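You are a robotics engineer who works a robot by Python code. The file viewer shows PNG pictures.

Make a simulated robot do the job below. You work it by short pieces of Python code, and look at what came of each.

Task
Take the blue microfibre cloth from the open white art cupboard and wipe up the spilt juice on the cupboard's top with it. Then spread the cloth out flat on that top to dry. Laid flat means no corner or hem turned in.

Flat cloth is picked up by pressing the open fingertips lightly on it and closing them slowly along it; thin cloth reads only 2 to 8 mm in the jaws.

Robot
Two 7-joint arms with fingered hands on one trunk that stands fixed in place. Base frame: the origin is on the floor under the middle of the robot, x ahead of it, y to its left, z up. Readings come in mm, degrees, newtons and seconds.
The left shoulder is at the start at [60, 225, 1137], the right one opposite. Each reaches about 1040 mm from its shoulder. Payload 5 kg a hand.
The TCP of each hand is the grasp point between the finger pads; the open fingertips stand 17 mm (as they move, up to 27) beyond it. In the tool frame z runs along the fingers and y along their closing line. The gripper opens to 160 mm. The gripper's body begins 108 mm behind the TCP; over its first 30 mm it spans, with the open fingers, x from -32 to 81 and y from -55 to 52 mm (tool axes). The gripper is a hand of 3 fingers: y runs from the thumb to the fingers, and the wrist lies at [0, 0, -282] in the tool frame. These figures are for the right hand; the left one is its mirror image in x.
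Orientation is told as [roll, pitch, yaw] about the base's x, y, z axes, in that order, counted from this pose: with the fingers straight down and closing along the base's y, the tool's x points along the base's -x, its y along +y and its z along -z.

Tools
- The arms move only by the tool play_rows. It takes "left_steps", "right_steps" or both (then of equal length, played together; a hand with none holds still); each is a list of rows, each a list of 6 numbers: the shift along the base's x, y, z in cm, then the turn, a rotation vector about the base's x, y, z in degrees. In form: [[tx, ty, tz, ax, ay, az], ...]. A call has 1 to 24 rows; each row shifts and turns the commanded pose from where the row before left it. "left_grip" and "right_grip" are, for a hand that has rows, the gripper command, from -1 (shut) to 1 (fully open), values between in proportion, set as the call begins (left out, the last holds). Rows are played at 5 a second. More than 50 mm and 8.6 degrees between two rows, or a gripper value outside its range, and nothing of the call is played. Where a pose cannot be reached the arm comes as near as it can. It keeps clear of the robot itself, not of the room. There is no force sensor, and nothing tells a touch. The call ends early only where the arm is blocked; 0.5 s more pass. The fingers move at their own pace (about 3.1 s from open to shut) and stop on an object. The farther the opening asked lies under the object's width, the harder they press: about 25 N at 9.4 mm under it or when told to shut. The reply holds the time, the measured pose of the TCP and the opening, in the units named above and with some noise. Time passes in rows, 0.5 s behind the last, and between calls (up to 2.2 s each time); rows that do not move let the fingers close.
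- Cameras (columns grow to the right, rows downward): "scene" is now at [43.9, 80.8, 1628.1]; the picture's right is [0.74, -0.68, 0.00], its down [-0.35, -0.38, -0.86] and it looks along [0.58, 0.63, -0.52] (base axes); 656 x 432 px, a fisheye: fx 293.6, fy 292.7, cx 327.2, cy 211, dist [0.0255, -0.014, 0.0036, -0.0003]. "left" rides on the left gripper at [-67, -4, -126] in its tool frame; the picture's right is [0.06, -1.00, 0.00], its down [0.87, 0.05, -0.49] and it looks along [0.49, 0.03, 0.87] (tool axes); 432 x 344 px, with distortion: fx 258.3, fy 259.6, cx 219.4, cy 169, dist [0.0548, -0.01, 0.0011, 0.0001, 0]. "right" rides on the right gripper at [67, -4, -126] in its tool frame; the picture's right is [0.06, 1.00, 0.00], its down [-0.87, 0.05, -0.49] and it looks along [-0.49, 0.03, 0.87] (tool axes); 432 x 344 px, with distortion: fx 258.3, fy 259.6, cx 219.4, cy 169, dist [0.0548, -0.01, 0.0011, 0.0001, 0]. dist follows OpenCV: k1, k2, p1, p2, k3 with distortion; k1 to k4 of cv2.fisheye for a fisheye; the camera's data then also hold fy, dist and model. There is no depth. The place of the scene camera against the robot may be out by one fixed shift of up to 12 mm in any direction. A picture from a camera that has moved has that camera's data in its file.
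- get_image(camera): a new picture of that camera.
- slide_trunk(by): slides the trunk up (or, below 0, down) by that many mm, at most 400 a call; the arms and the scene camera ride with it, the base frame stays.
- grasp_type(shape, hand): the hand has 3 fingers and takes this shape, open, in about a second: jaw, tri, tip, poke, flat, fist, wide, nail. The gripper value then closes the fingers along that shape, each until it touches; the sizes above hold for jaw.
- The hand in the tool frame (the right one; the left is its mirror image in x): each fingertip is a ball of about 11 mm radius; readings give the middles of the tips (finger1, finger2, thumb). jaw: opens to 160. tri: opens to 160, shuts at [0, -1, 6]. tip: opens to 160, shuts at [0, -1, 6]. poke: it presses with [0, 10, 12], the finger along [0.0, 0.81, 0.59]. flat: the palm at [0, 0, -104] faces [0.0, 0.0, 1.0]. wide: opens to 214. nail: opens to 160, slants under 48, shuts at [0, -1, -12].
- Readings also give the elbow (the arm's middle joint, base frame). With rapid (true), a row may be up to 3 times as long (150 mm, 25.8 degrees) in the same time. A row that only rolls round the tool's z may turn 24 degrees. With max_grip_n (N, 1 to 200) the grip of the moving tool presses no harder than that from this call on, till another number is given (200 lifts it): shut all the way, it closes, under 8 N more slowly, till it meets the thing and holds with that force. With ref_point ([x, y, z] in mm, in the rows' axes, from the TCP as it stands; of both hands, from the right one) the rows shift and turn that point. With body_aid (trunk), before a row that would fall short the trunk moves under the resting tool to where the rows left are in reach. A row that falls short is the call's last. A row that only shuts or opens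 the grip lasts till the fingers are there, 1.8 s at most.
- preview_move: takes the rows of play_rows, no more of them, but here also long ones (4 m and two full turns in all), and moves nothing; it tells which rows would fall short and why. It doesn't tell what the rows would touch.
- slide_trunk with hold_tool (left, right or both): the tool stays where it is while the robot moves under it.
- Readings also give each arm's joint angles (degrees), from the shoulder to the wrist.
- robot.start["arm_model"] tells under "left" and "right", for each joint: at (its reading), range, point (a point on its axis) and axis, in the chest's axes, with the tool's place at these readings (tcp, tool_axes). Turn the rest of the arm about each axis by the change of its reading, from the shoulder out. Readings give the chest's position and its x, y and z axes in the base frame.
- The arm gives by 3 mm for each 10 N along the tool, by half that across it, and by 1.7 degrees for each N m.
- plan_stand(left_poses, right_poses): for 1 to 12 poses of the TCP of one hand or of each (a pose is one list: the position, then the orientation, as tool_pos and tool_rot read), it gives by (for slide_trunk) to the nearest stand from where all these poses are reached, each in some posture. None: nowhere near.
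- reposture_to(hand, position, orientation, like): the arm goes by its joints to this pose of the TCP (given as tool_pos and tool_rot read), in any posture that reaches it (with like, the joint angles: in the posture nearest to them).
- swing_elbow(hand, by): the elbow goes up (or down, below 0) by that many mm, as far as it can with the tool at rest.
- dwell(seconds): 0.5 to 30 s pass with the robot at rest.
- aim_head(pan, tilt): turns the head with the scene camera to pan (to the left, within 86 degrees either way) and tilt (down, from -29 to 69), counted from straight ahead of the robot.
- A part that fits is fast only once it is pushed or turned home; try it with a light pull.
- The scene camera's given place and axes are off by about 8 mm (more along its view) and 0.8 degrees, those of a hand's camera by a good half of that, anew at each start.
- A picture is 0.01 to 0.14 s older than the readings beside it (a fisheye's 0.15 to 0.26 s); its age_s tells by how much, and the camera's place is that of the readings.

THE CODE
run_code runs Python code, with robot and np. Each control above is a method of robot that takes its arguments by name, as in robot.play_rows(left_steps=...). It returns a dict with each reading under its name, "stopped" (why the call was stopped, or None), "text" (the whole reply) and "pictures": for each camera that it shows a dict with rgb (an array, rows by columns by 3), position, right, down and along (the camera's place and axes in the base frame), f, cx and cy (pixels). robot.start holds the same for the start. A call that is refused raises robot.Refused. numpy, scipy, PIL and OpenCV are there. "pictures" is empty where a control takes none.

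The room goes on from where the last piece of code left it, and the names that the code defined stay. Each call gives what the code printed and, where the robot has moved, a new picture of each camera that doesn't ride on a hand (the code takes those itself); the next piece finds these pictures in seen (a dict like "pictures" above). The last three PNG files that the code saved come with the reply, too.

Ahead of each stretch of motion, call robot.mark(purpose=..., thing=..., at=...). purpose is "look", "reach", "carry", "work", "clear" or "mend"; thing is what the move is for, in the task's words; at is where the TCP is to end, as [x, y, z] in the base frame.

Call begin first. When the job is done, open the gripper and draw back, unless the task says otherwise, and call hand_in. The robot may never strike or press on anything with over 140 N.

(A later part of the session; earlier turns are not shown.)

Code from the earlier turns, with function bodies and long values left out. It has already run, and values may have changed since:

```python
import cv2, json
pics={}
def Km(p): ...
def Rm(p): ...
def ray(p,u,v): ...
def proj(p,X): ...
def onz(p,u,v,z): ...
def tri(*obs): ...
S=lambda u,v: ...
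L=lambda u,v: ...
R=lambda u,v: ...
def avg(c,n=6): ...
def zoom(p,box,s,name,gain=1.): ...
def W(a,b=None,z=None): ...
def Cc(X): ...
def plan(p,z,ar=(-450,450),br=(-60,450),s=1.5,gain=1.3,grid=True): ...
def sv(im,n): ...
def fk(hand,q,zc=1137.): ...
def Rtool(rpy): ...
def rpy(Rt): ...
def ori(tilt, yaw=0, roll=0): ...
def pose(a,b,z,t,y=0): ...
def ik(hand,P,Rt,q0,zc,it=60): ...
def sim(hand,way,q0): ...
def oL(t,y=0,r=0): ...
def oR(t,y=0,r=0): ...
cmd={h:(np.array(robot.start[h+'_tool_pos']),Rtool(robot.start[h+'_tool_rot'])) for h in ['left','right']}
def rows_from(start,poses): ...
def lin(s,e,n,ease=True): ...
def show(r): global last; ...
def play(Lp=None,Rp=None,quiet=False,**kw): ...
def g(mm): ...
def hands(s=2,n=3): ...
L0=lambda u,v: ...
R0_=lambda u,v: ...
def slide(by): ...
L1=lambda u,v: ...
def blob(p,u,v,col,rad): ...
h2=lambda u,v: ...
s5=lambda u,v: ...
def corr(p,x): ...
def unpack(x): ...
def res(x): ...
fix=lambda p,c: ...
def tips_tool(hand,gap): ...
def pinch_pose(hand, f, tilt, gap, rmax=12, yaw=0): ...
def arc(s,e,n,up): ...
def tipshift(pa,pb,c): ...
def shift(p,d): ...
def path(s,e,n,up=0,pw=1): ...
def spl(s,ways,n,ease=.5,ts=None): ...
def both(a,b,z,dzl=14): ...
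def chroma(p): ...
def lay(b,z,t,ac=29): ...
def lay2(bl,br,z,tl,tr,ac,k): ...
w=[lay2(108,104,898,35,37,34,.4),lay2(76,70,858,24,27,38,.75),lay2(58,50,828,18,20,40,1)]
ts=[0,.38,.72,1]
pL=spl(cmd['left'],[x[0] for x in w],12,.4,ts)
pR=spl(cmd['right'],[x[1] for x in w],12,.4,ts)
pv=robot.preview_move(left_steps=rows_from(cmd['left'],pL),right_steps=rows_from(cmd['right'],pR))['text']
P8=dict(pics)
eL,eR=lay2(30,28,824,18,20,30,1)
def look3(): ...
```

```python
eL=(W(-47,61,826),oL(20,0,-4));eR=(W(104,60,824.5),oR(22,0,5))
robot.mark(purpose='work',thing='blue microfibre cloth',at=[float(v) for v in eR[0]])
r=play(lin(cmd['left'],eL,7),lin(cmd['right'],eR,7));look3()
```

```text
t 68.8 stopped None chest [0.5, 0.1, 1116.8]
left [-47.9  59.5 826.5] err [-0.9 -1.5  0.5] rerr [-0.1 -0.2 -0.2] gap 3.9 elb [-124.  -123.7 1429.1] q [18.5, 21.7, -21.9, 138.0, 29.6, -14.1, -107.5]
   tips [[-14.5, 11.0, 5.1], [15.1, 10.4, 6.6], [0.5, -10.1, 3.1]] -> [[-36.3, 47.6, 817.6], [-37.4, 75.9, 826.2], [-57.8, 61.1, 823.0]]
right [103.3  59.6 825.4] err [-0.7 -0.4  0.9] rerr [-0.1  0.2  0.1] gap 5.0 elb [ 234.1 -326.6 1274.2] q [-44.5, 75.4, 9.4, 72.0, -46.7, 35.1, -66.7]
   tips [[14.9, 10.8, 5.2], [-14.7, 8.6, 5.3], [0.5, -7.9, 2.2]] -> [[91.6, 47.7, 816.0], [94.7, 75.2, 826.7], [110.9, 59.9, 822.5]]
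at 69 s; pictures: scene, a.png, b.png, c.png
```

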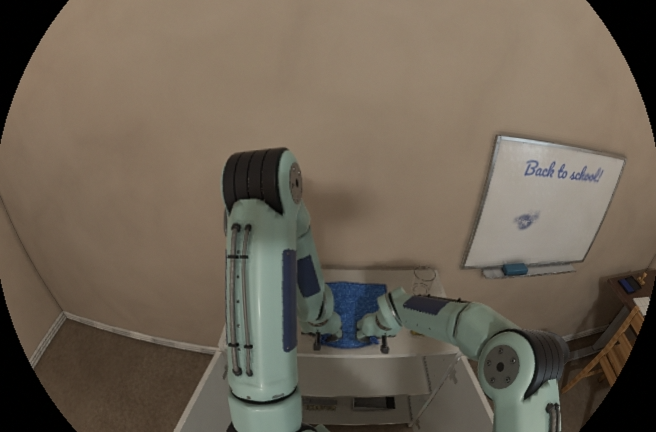

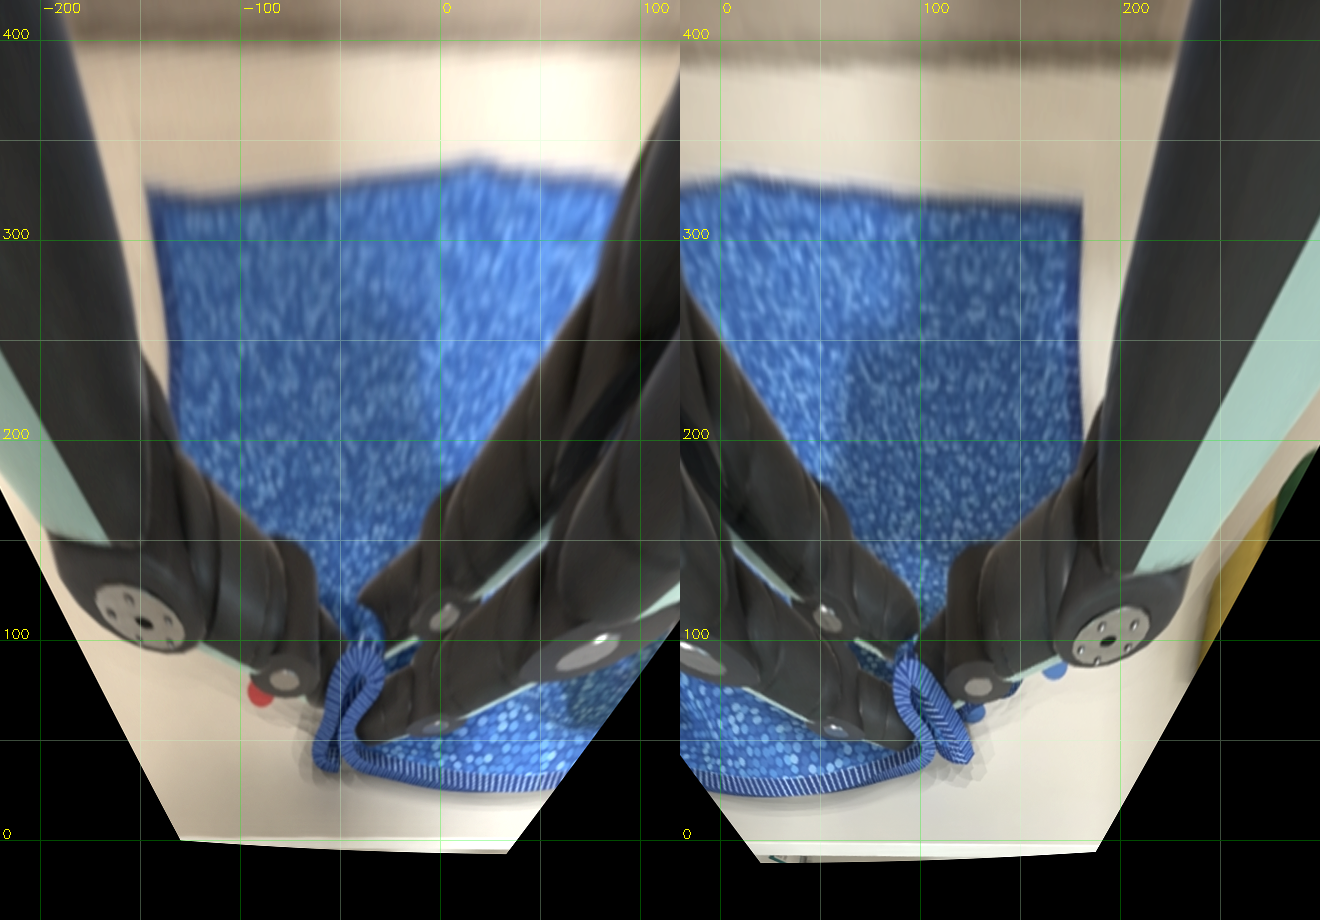

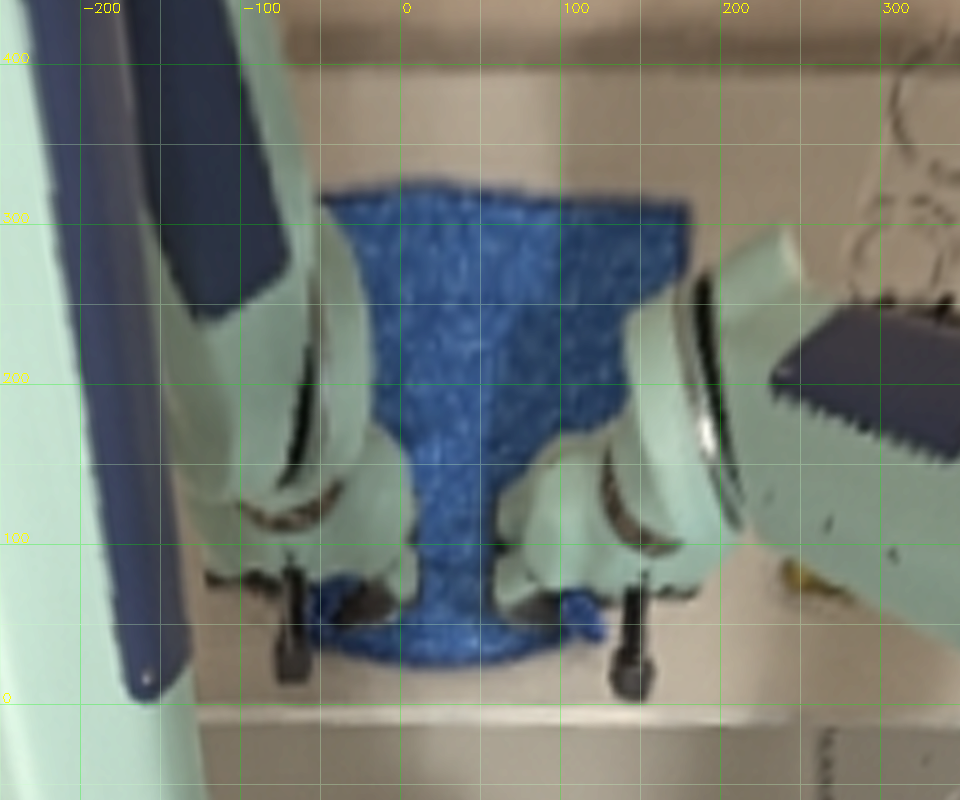

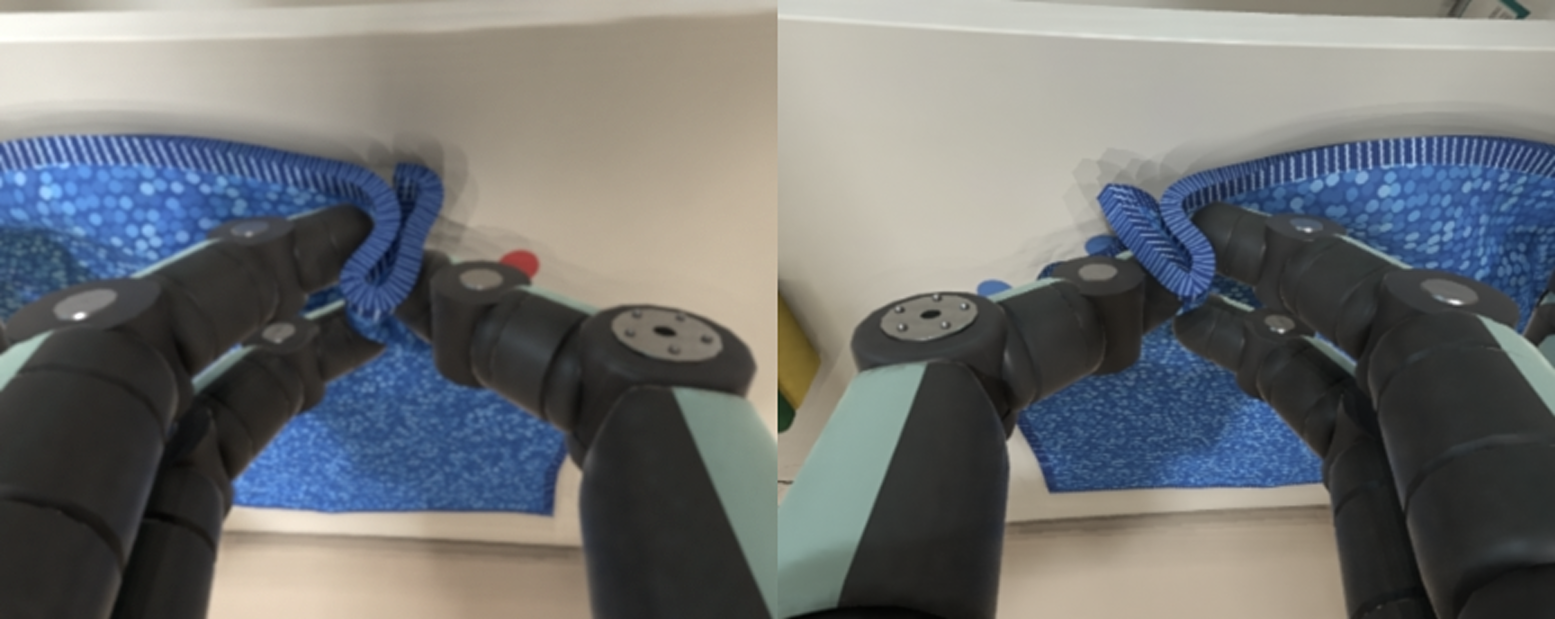

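```python
eL=(W(-54,52,838),oL(22,0,-3));eR=(W(106,52,837),oR(24,0,5))
robot.mark(purpose='mend',thing='blue microfibre cloth',at=[float(v) for v in eL[0]])
r=play(lin(cmd['left'],eL,3),lin(cmd['right'],eR,3));look3()
```

```text
t 70.0 stopped None chest [0.8, -0.1, 1116.8]
left [-53.7  51.4 838.4] err [ 0.3 -0.6  0.4] rerr [-0.4 -0.2 -0.1] gap 3.9 elb [-125.7 -138.2 1441.6] q [15.5, 19.5, -24.3, 141.1, 32.1, -17.7, -107.7]
   tips [[-14.5, 11.0, 5.1], [15.1, 10.4, 6.6], [0.5, -10.1, 3.1]] -> [[-42.2, 39.8, 828.9], [-43.3, 67.9, 838.4], [-63.6, 53.0, 835.1]]
right [105.7  51.7 837.7] err [-0.3 -0.3  0.7] rerr [-0.4  0.   0.2] gap 5.0 elb [ 236.1 -336.1 1293.8] q [-45.4, 72.4, 7.9, 76.6, -47.1, 31.4, -63.1]
   tips [[14.9, 10.8, 5.2], [-14.7, 8.6, 5.3], [0.5, -7.9, 2.2]] -> [[94.0, 40.1, 828.0], [97.2, 67.3, 839.5], [113.4, 52.2, 834.8]]
at 70 s; pictures: scene, a.png, b.png, c.png
```

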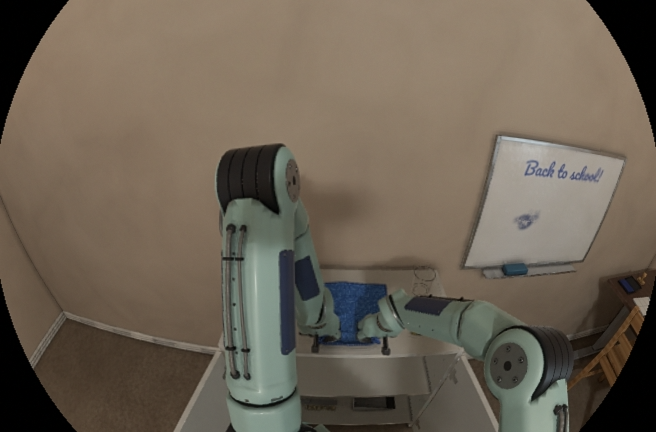

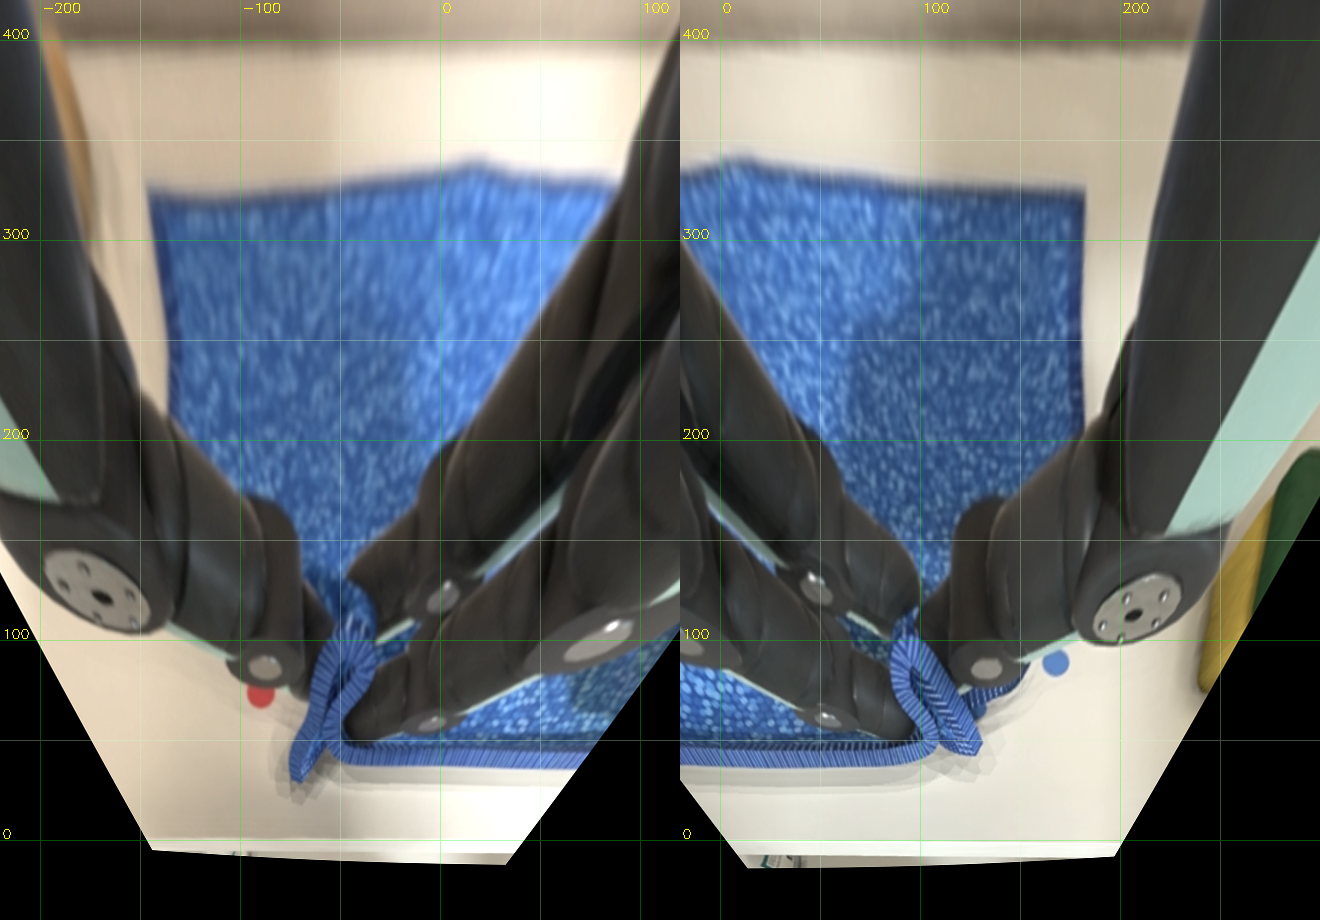

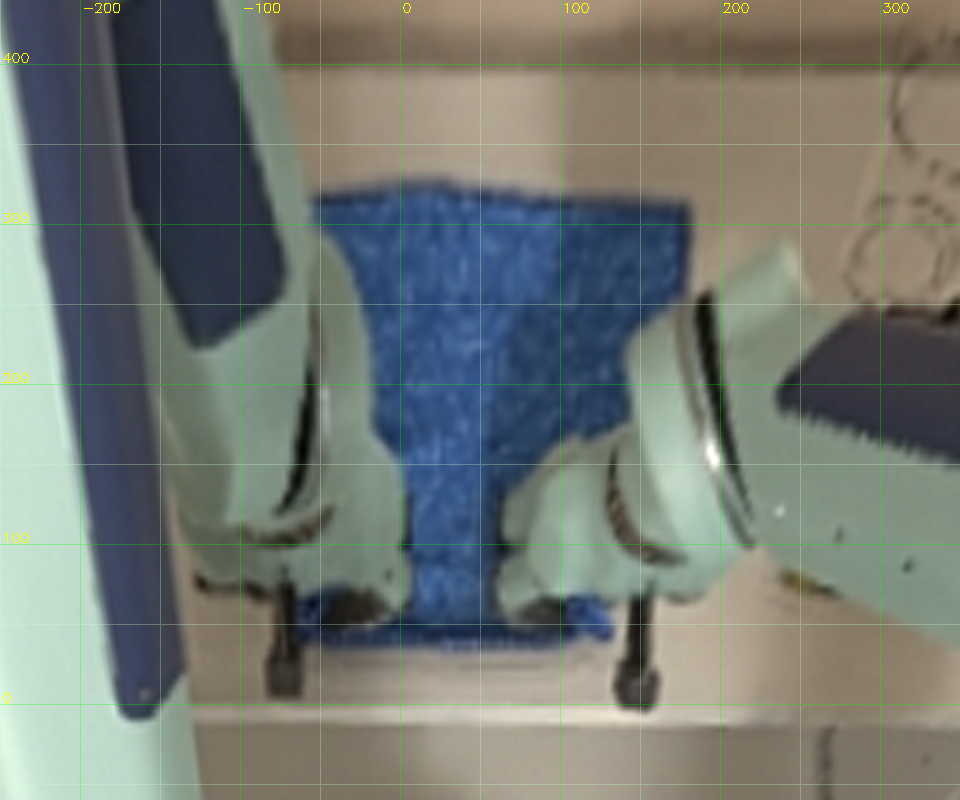

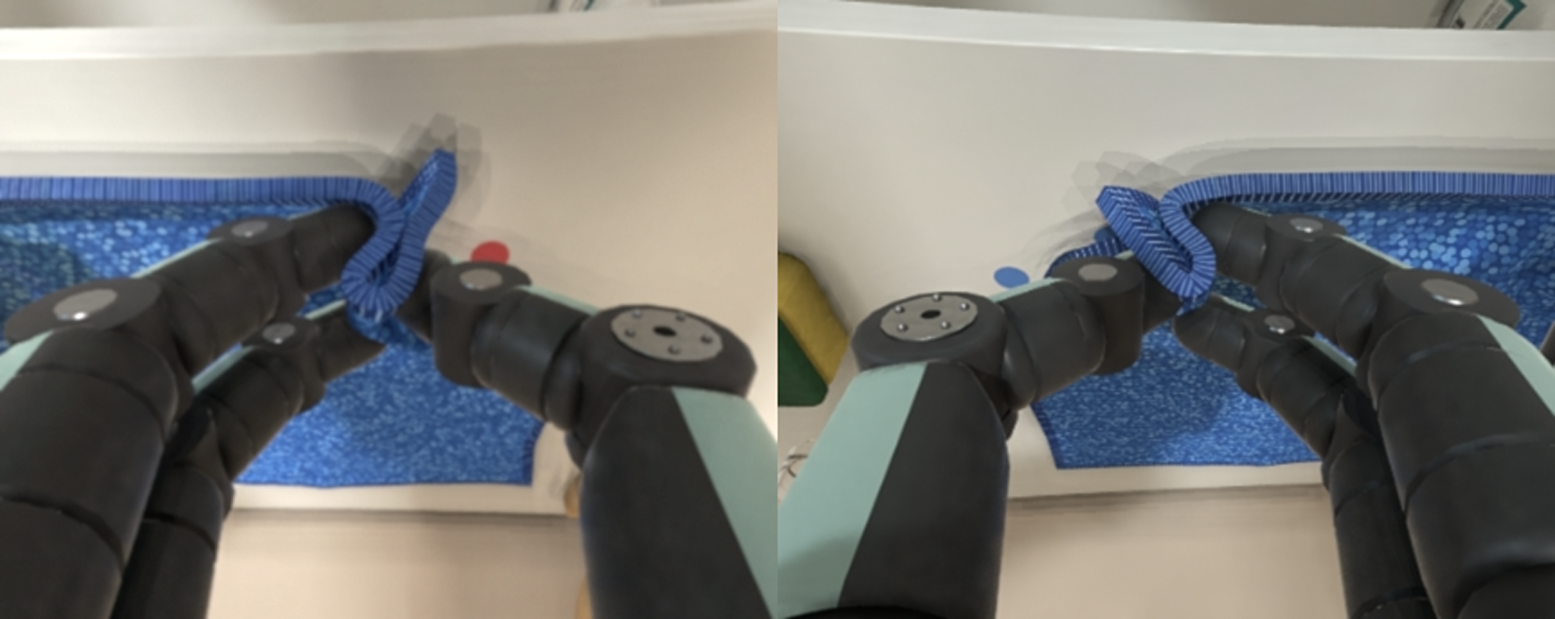

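```python
oa=[2,6,12,19,26,32,36];oz=[6,10,11,11,11,11,11];ob=[-1,-2,-4,-5,-6,-7,-8]
pL=[shift(cmd['left'],[-a,b,z]) for a,b,z in zip(oa,ob,oz)];pR=[shift(cmd['right'],[a,b,z*.8]) for a,b,z in zip(oa,ob,oz)]
robot.mark(purpose='clear',thing='blue microfibre cloth',at=[float(v) for v in pR[-1][0]])
r=play(pL,pR,left_grip=g(75),right_grip=g(75));look3()
```

```text
t 71.8 stopped None chest [0.5, -0.0, 1116.8]
left [-90.7  43.3 850.7] err [-0.7 -0.7  1.7] rerr [-0.4 -0.1 -0. ] gap 74.5 elb [-151.2 -154.7 1449.6] q [20.5, 15.3, -24.7, 142.8, 25.9, -15.7, -108.5]
   tips [[-15.6, 48.3, 7.0], [15.1, 47.5, 5.3], [-0.6, -48.8, 4.8]] -> [[-41.8, 31.4, 841.0], [-43.3, 59.3, 853.9], [-139.2, 44.6, 843.4]]
right [140.5  45.4 845.8] err [-1.5  1.4  0. ] rerr [0.2 0.1 0.2] gap 75.4 elb [ 261.1 -346.  1307. ] q [-42.2, 69.4, 8.0, 80.3, -47.4, 29.6, -64.4]
   tips [[15.6, 47.9, 6.5], [-15.7, 48.0, 5.6], [0.3, -49.6, 5.4]] -> [[91.7, 33.7, 837.8], [92.7, 61.9, 851.4], [189.4, 47.5, 836.4]]
at 72 s; pictures: scene, a.png, b.png, c.png
```

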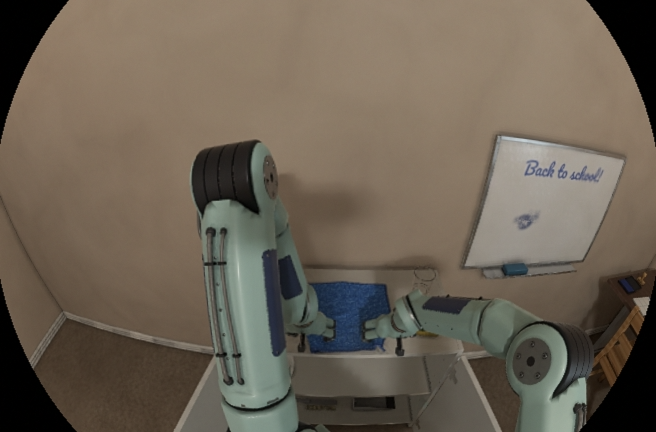

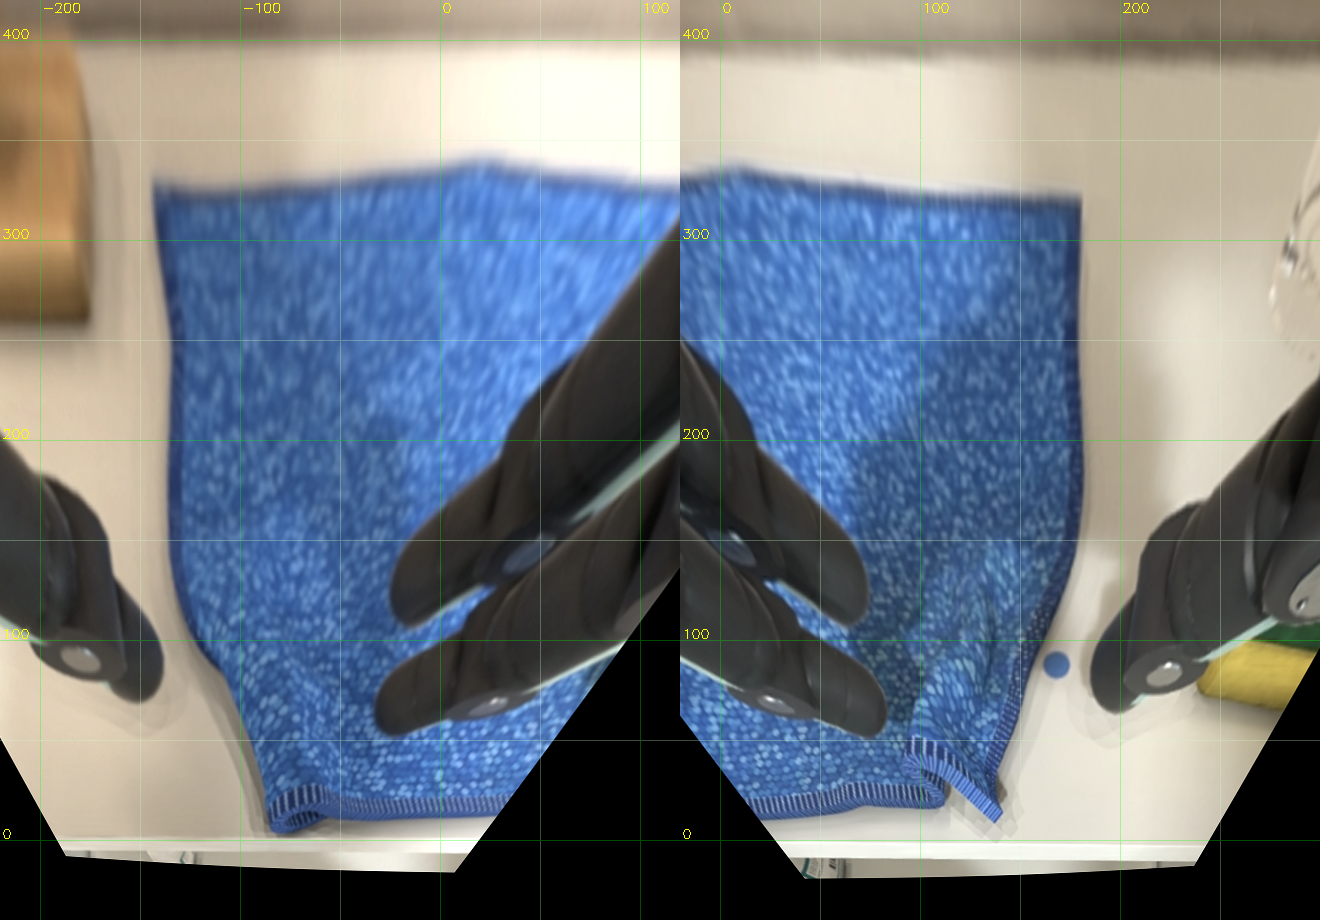

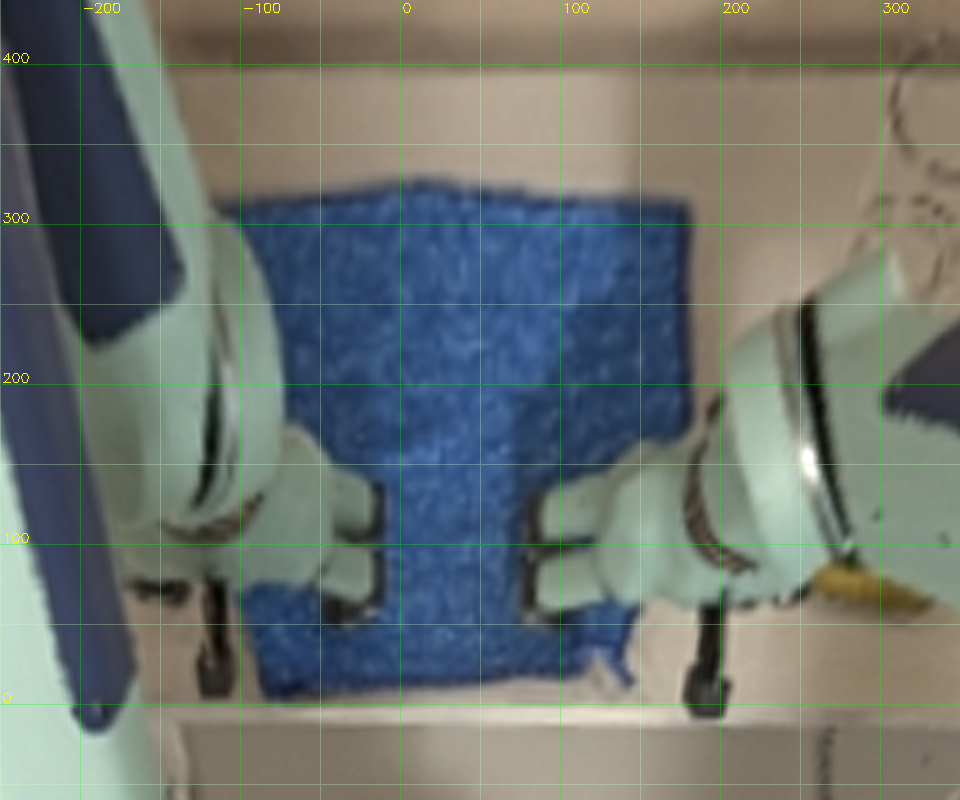

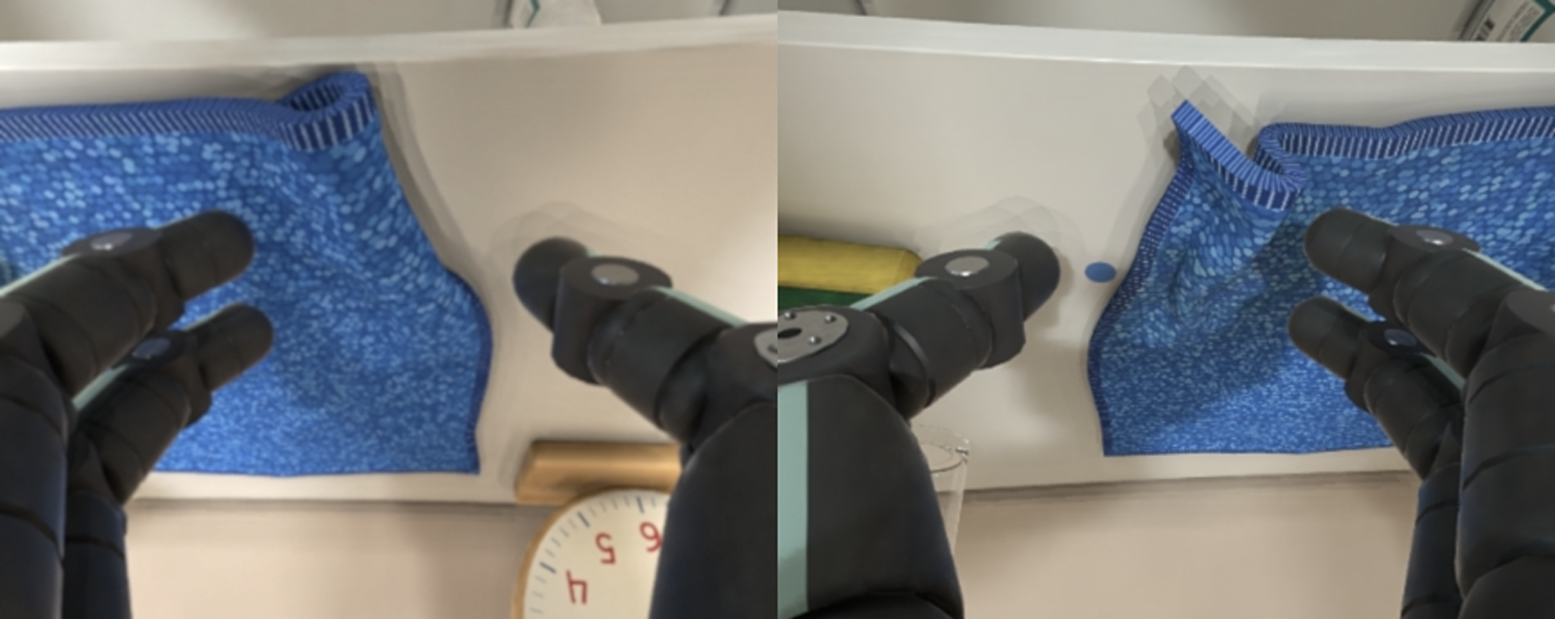

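```python
P9=dict(pics)
def thumb_pose(hand,t,tilt,gap,yaw=0,bias=0.):
    # t: (a,b,z) of the thumb tip's middle; near finger 'bias' mm higher than the thumb
    T=tips_tool(hand,gap);o=oR if hand=='right' else oL
    rs=np.linspace(-20,20,401);d=[abs((o(tilt,yaw,r)@(T[0]-T[2]))[2]-bias) for r in rs]
    Rt=o(tilt,yaw,rs[int(np.argmin(d))]);return W(t)-Rt@T[2],Rt
up=thumb_pose('right',[130,33,838],14,62);dn=thumb_pose('right',[130,33,811.5],14,62,bias=.5)
pR=spl(cmd['right'],[up,dn],9,.8,[0,.6,1])
print([Cc(p[0]+p[1]@tips_tool('right',62)[2]).round().tolist() for p in pR])
robot.mark(purpose='mend',thing='blue microfibre cloth',at=[float(v) for v in dn[0]])
r=play(None,pR,right_grip=g(62));look3()
```

```text
[[179.0, 45.0, 838.0], [168.0, 42.0, 840.0], [154.0, 39.0, 842.0], [141.0, 36.0, 842.0], [131.0, 33.0, 839.0], [127.0, 32.0, 831.0], [128.0, 33.0, 822.0], [129.0, 33.0, 815.0], [130.0, 33.0, 812.0]]
t 73.8 stopped None chest [0.2, -0.2, 1117.0]
left [-90.5  43.1 850.8] err [-0.5 -0.9  1.8] rerr [-0.4 -0.1 -0. ] gap 74.5 elb [-153.8 -153.6 1452.7] q [20.4, 15.3, -24.7, 142.8, 25.9, -15.7, -108.5]
   tips [[-15.6, 48.3, 7.0], [15.1, 47.5, 5.3], [-0.6, -48.8, 4.8]] -> [[-41.6, 31.2, 841.1], [-43.1, 59.1, 854.0], [-139.0, 44.3, 843.5]]
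right [ 86.8  32.1 822.8] err [-0.6  0.5  3.6] rerr [ 0.2 -0.5 -0.1] gap 61.2 elb [ 218.4 -324.9 1268.4] q [-46.6, 76.8, 10.6, 68.1, -46.2, 48.0, -73.0]
   tips [[14.9, 42.7, 5.9], [-14.6, 41.8, 6.0], [-0.4, -42.0, 5.0]] -> [[43.7, 19.2, 815.5], [45.0, 47.8, 822.6], [128.5, 33.7, 816.0]]
at 74 s; pictures: scene, a.png, b.png, c.png
```

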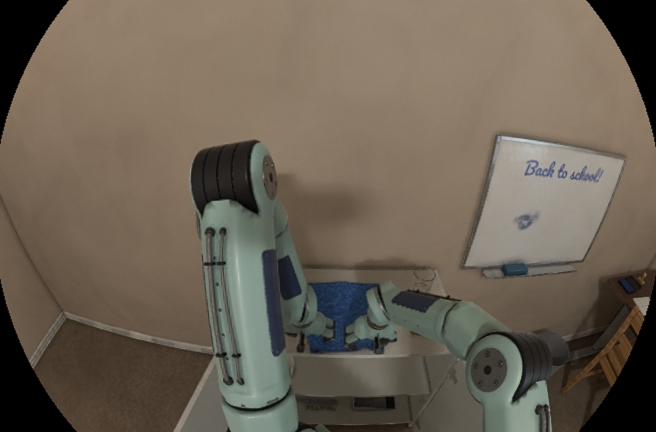

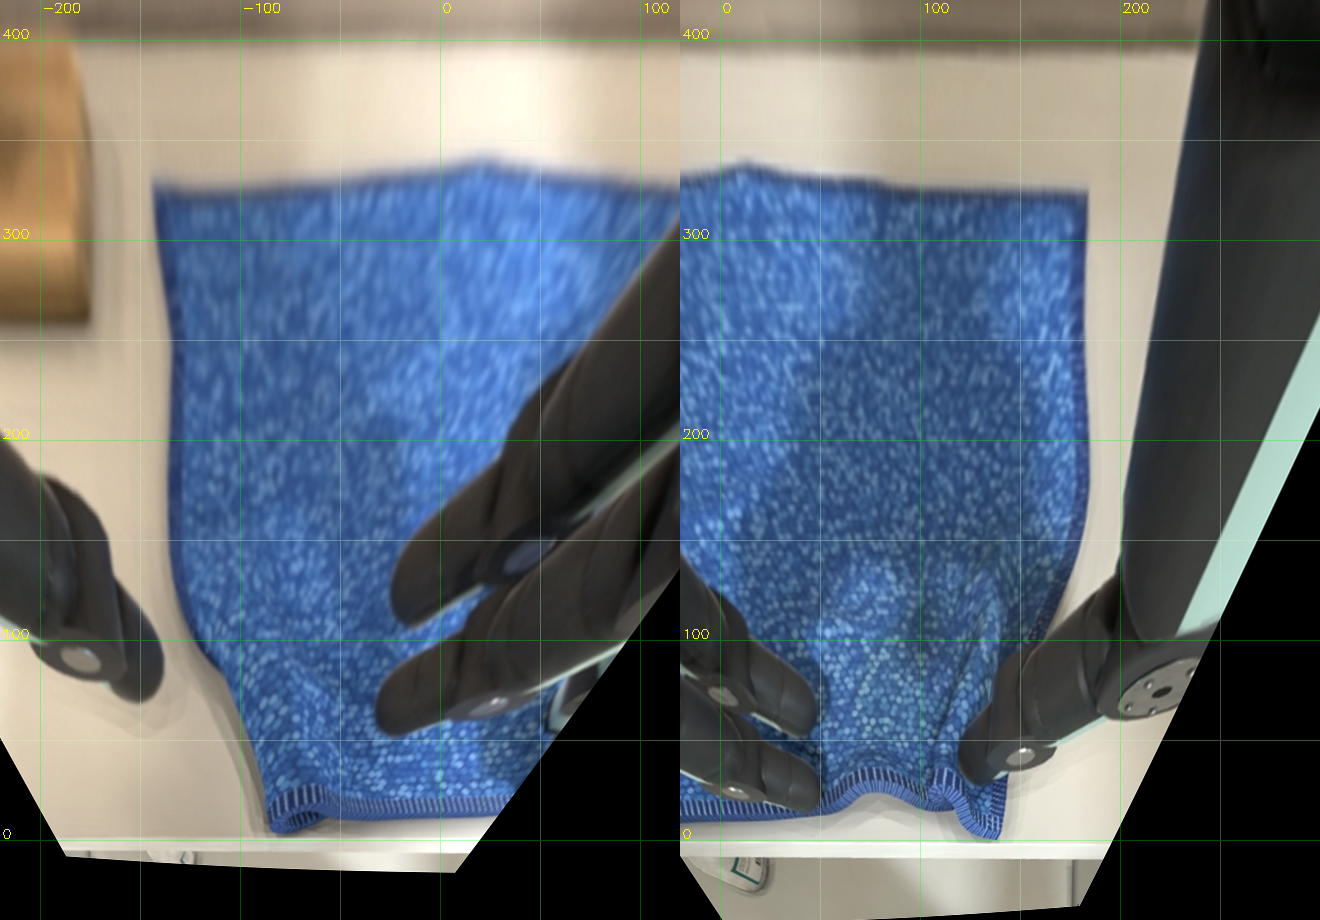

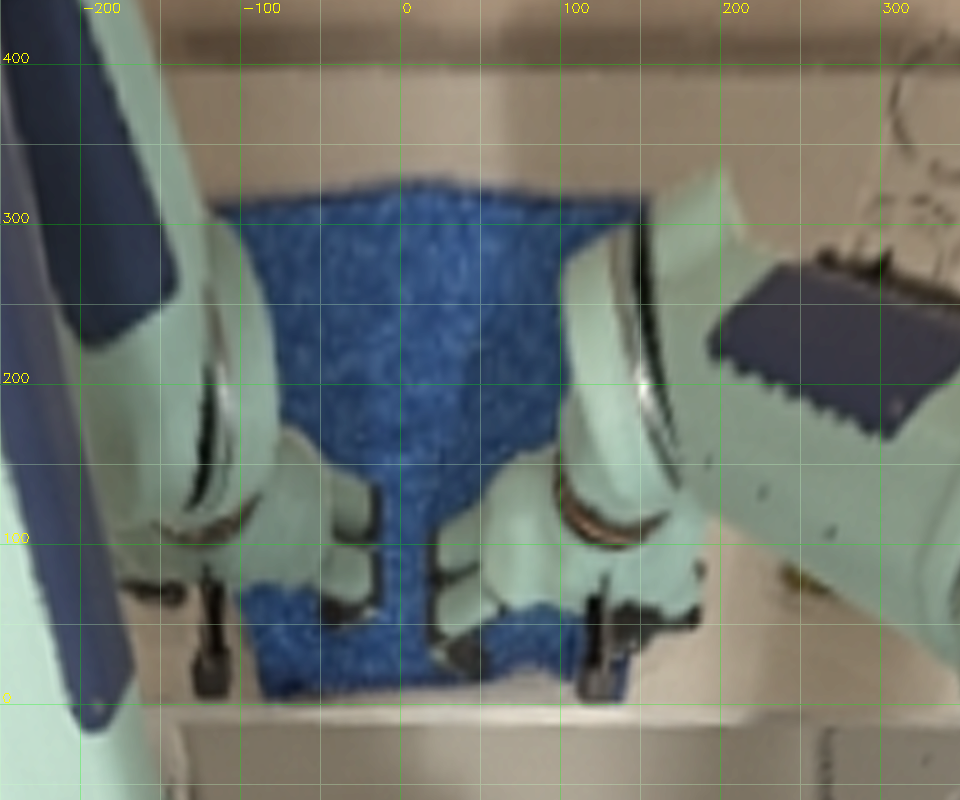

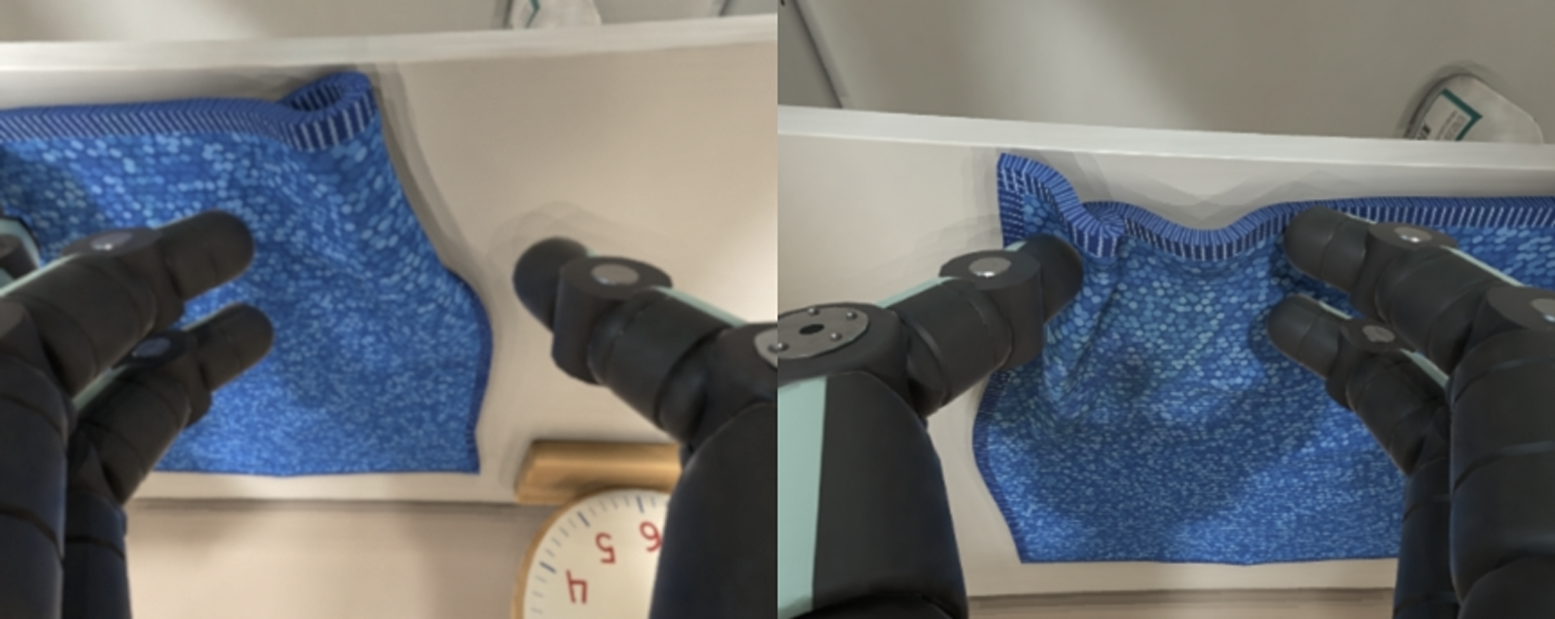

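```python
pR=[thumb_pose('right',[130+44*s,33-5*s,812.5],14,62+44*s,yaw=-2.5*s,bias=.5) for s in [.25,.5,.75,1]]
robot.mark(purpose='mend',thing='blue microfibre cloth',at=[float(v) for v in pR[-1][0]])
r=play(None,pR,right_grip=g(106));look3()
```

```text
t 75.1 stopped None chest [0.4, 0.3, 1116.9]
left [-90.6  43.5 850.5] err [-0.6 -0.5  1.5] rerr [-0.4 -0.2 -0.1] gap 74.5 elb [-153.8 -153.6 1452.7] q [20.3, 15.3, -24.7, 142.8, 26.0, -15.7, -108.6]
   tips [[-15.6, 48.3, 7.0], [15.1, 47.5, 5.3], [-0.6, -48.8, 4.8]] -> [[-41.7, 31.5, 840.9], [-43.2, 59.4, 853.8], [-139.0, 44.7, 843.1]]
right [107.6  30.7 821.1] err [-1.6  1.2  0.9] rerr [ 0.  -0.2  0.2] gap 114.5 elb [ 225.3 -326.5 1272.4] q [-46.0, 76.0, 9.1, 69.3, -46.4, 47.5, -71.2]
   tips [[14.8, 72.9, 4.7], [-14.8, 62.7, 6.2], [-0.1, -74.0, 3.4]] -> [[34.0, 20.4, 815.6], [45.6, 49.0, 820.9], [181.5, 28.7, 815.2]]
at 76 s; pictures: scene, a.png, b.png, c.png
```

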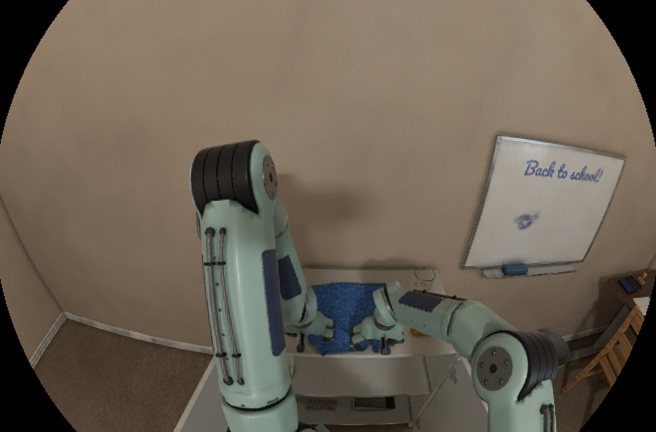

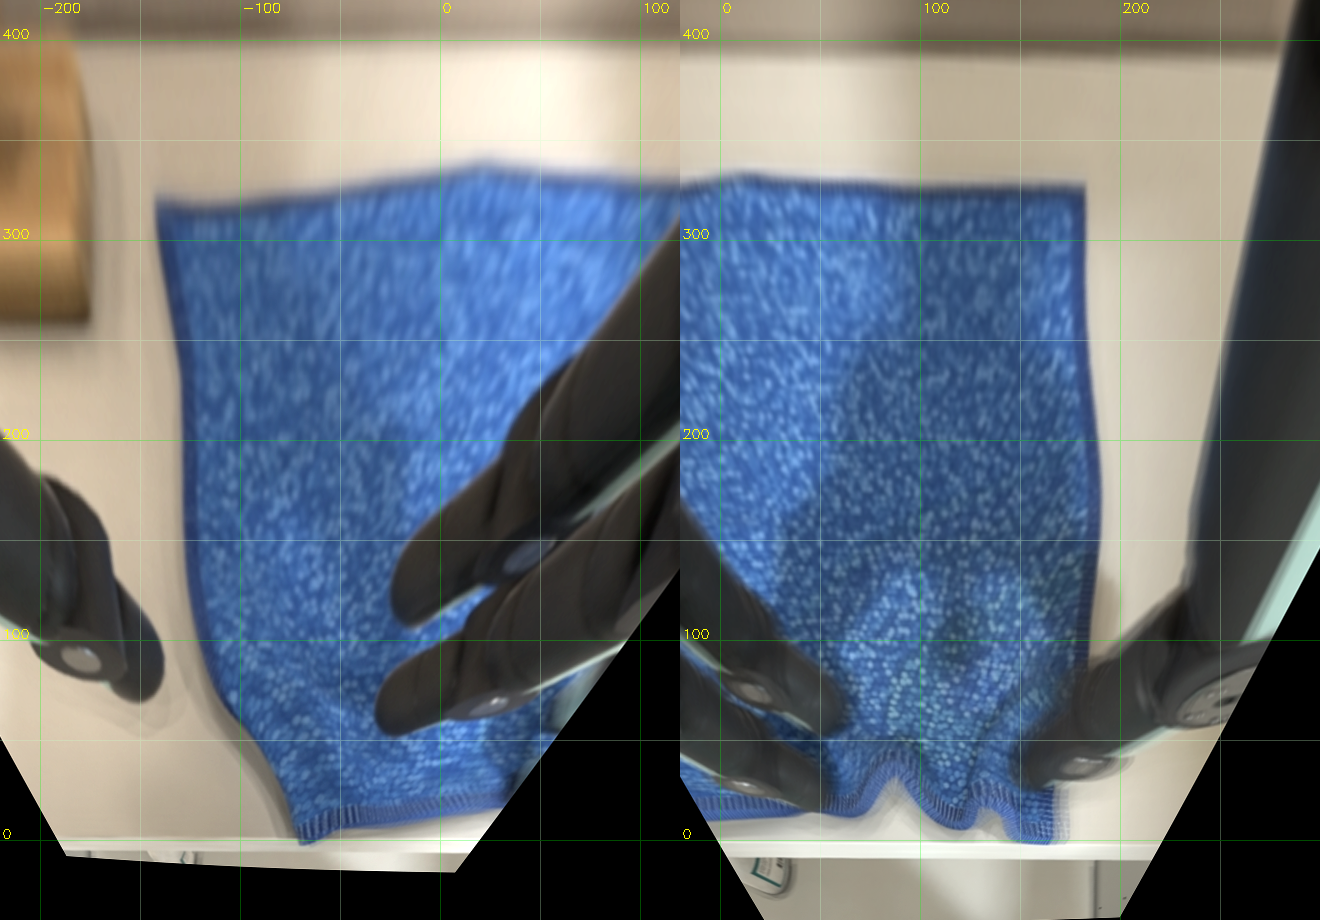

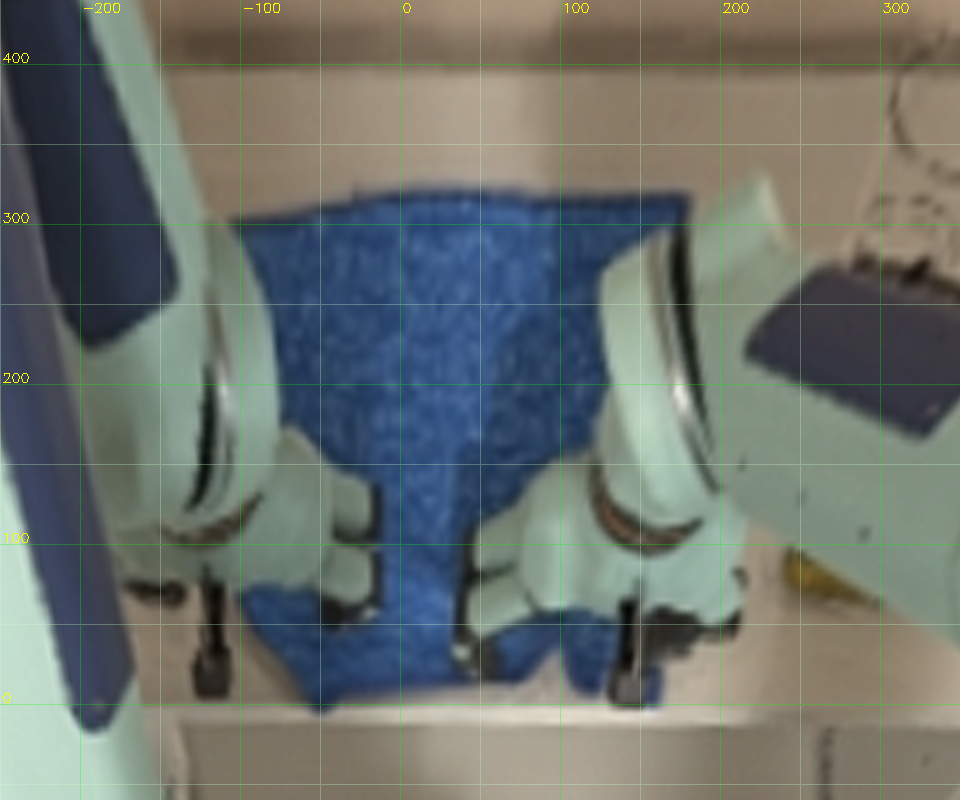

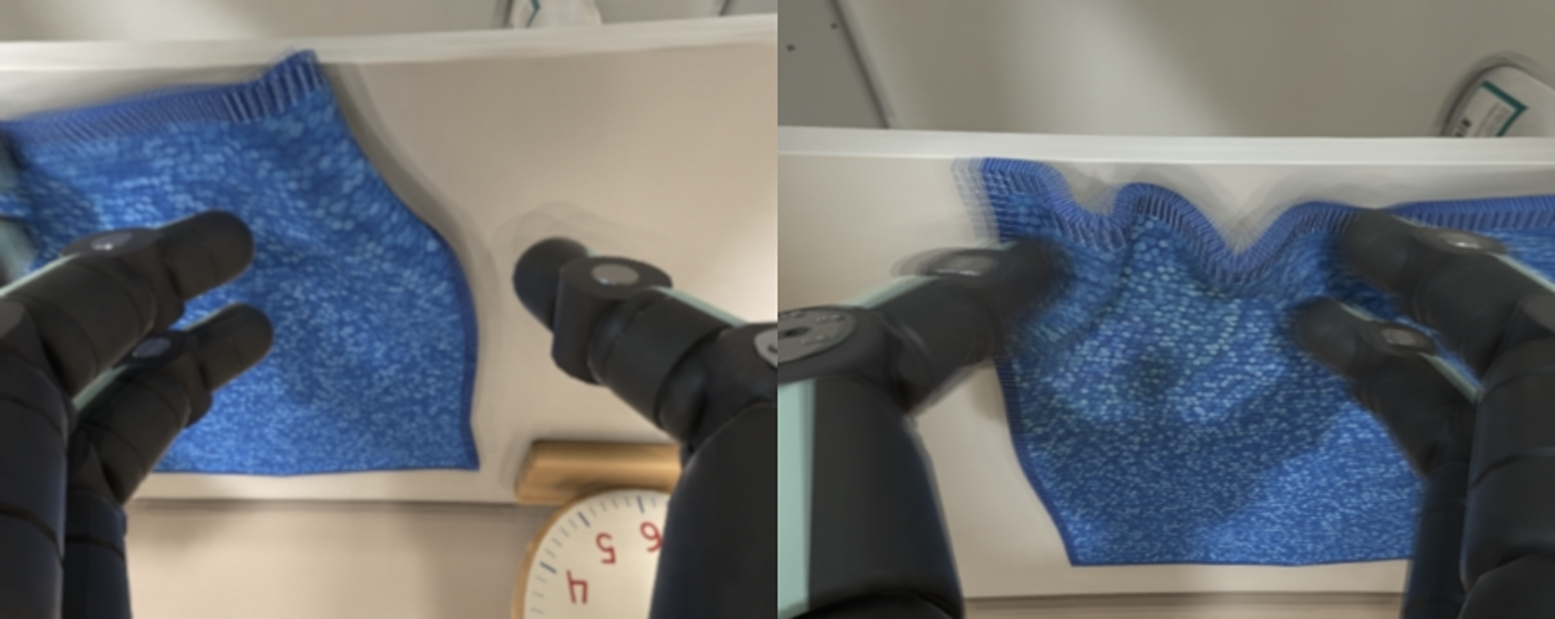

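```python
r=robot.get_image(camera='right');print(r['text']);look3()
```

```text
taken
at 76 s; pictures: a.png, b.png, c.png
```

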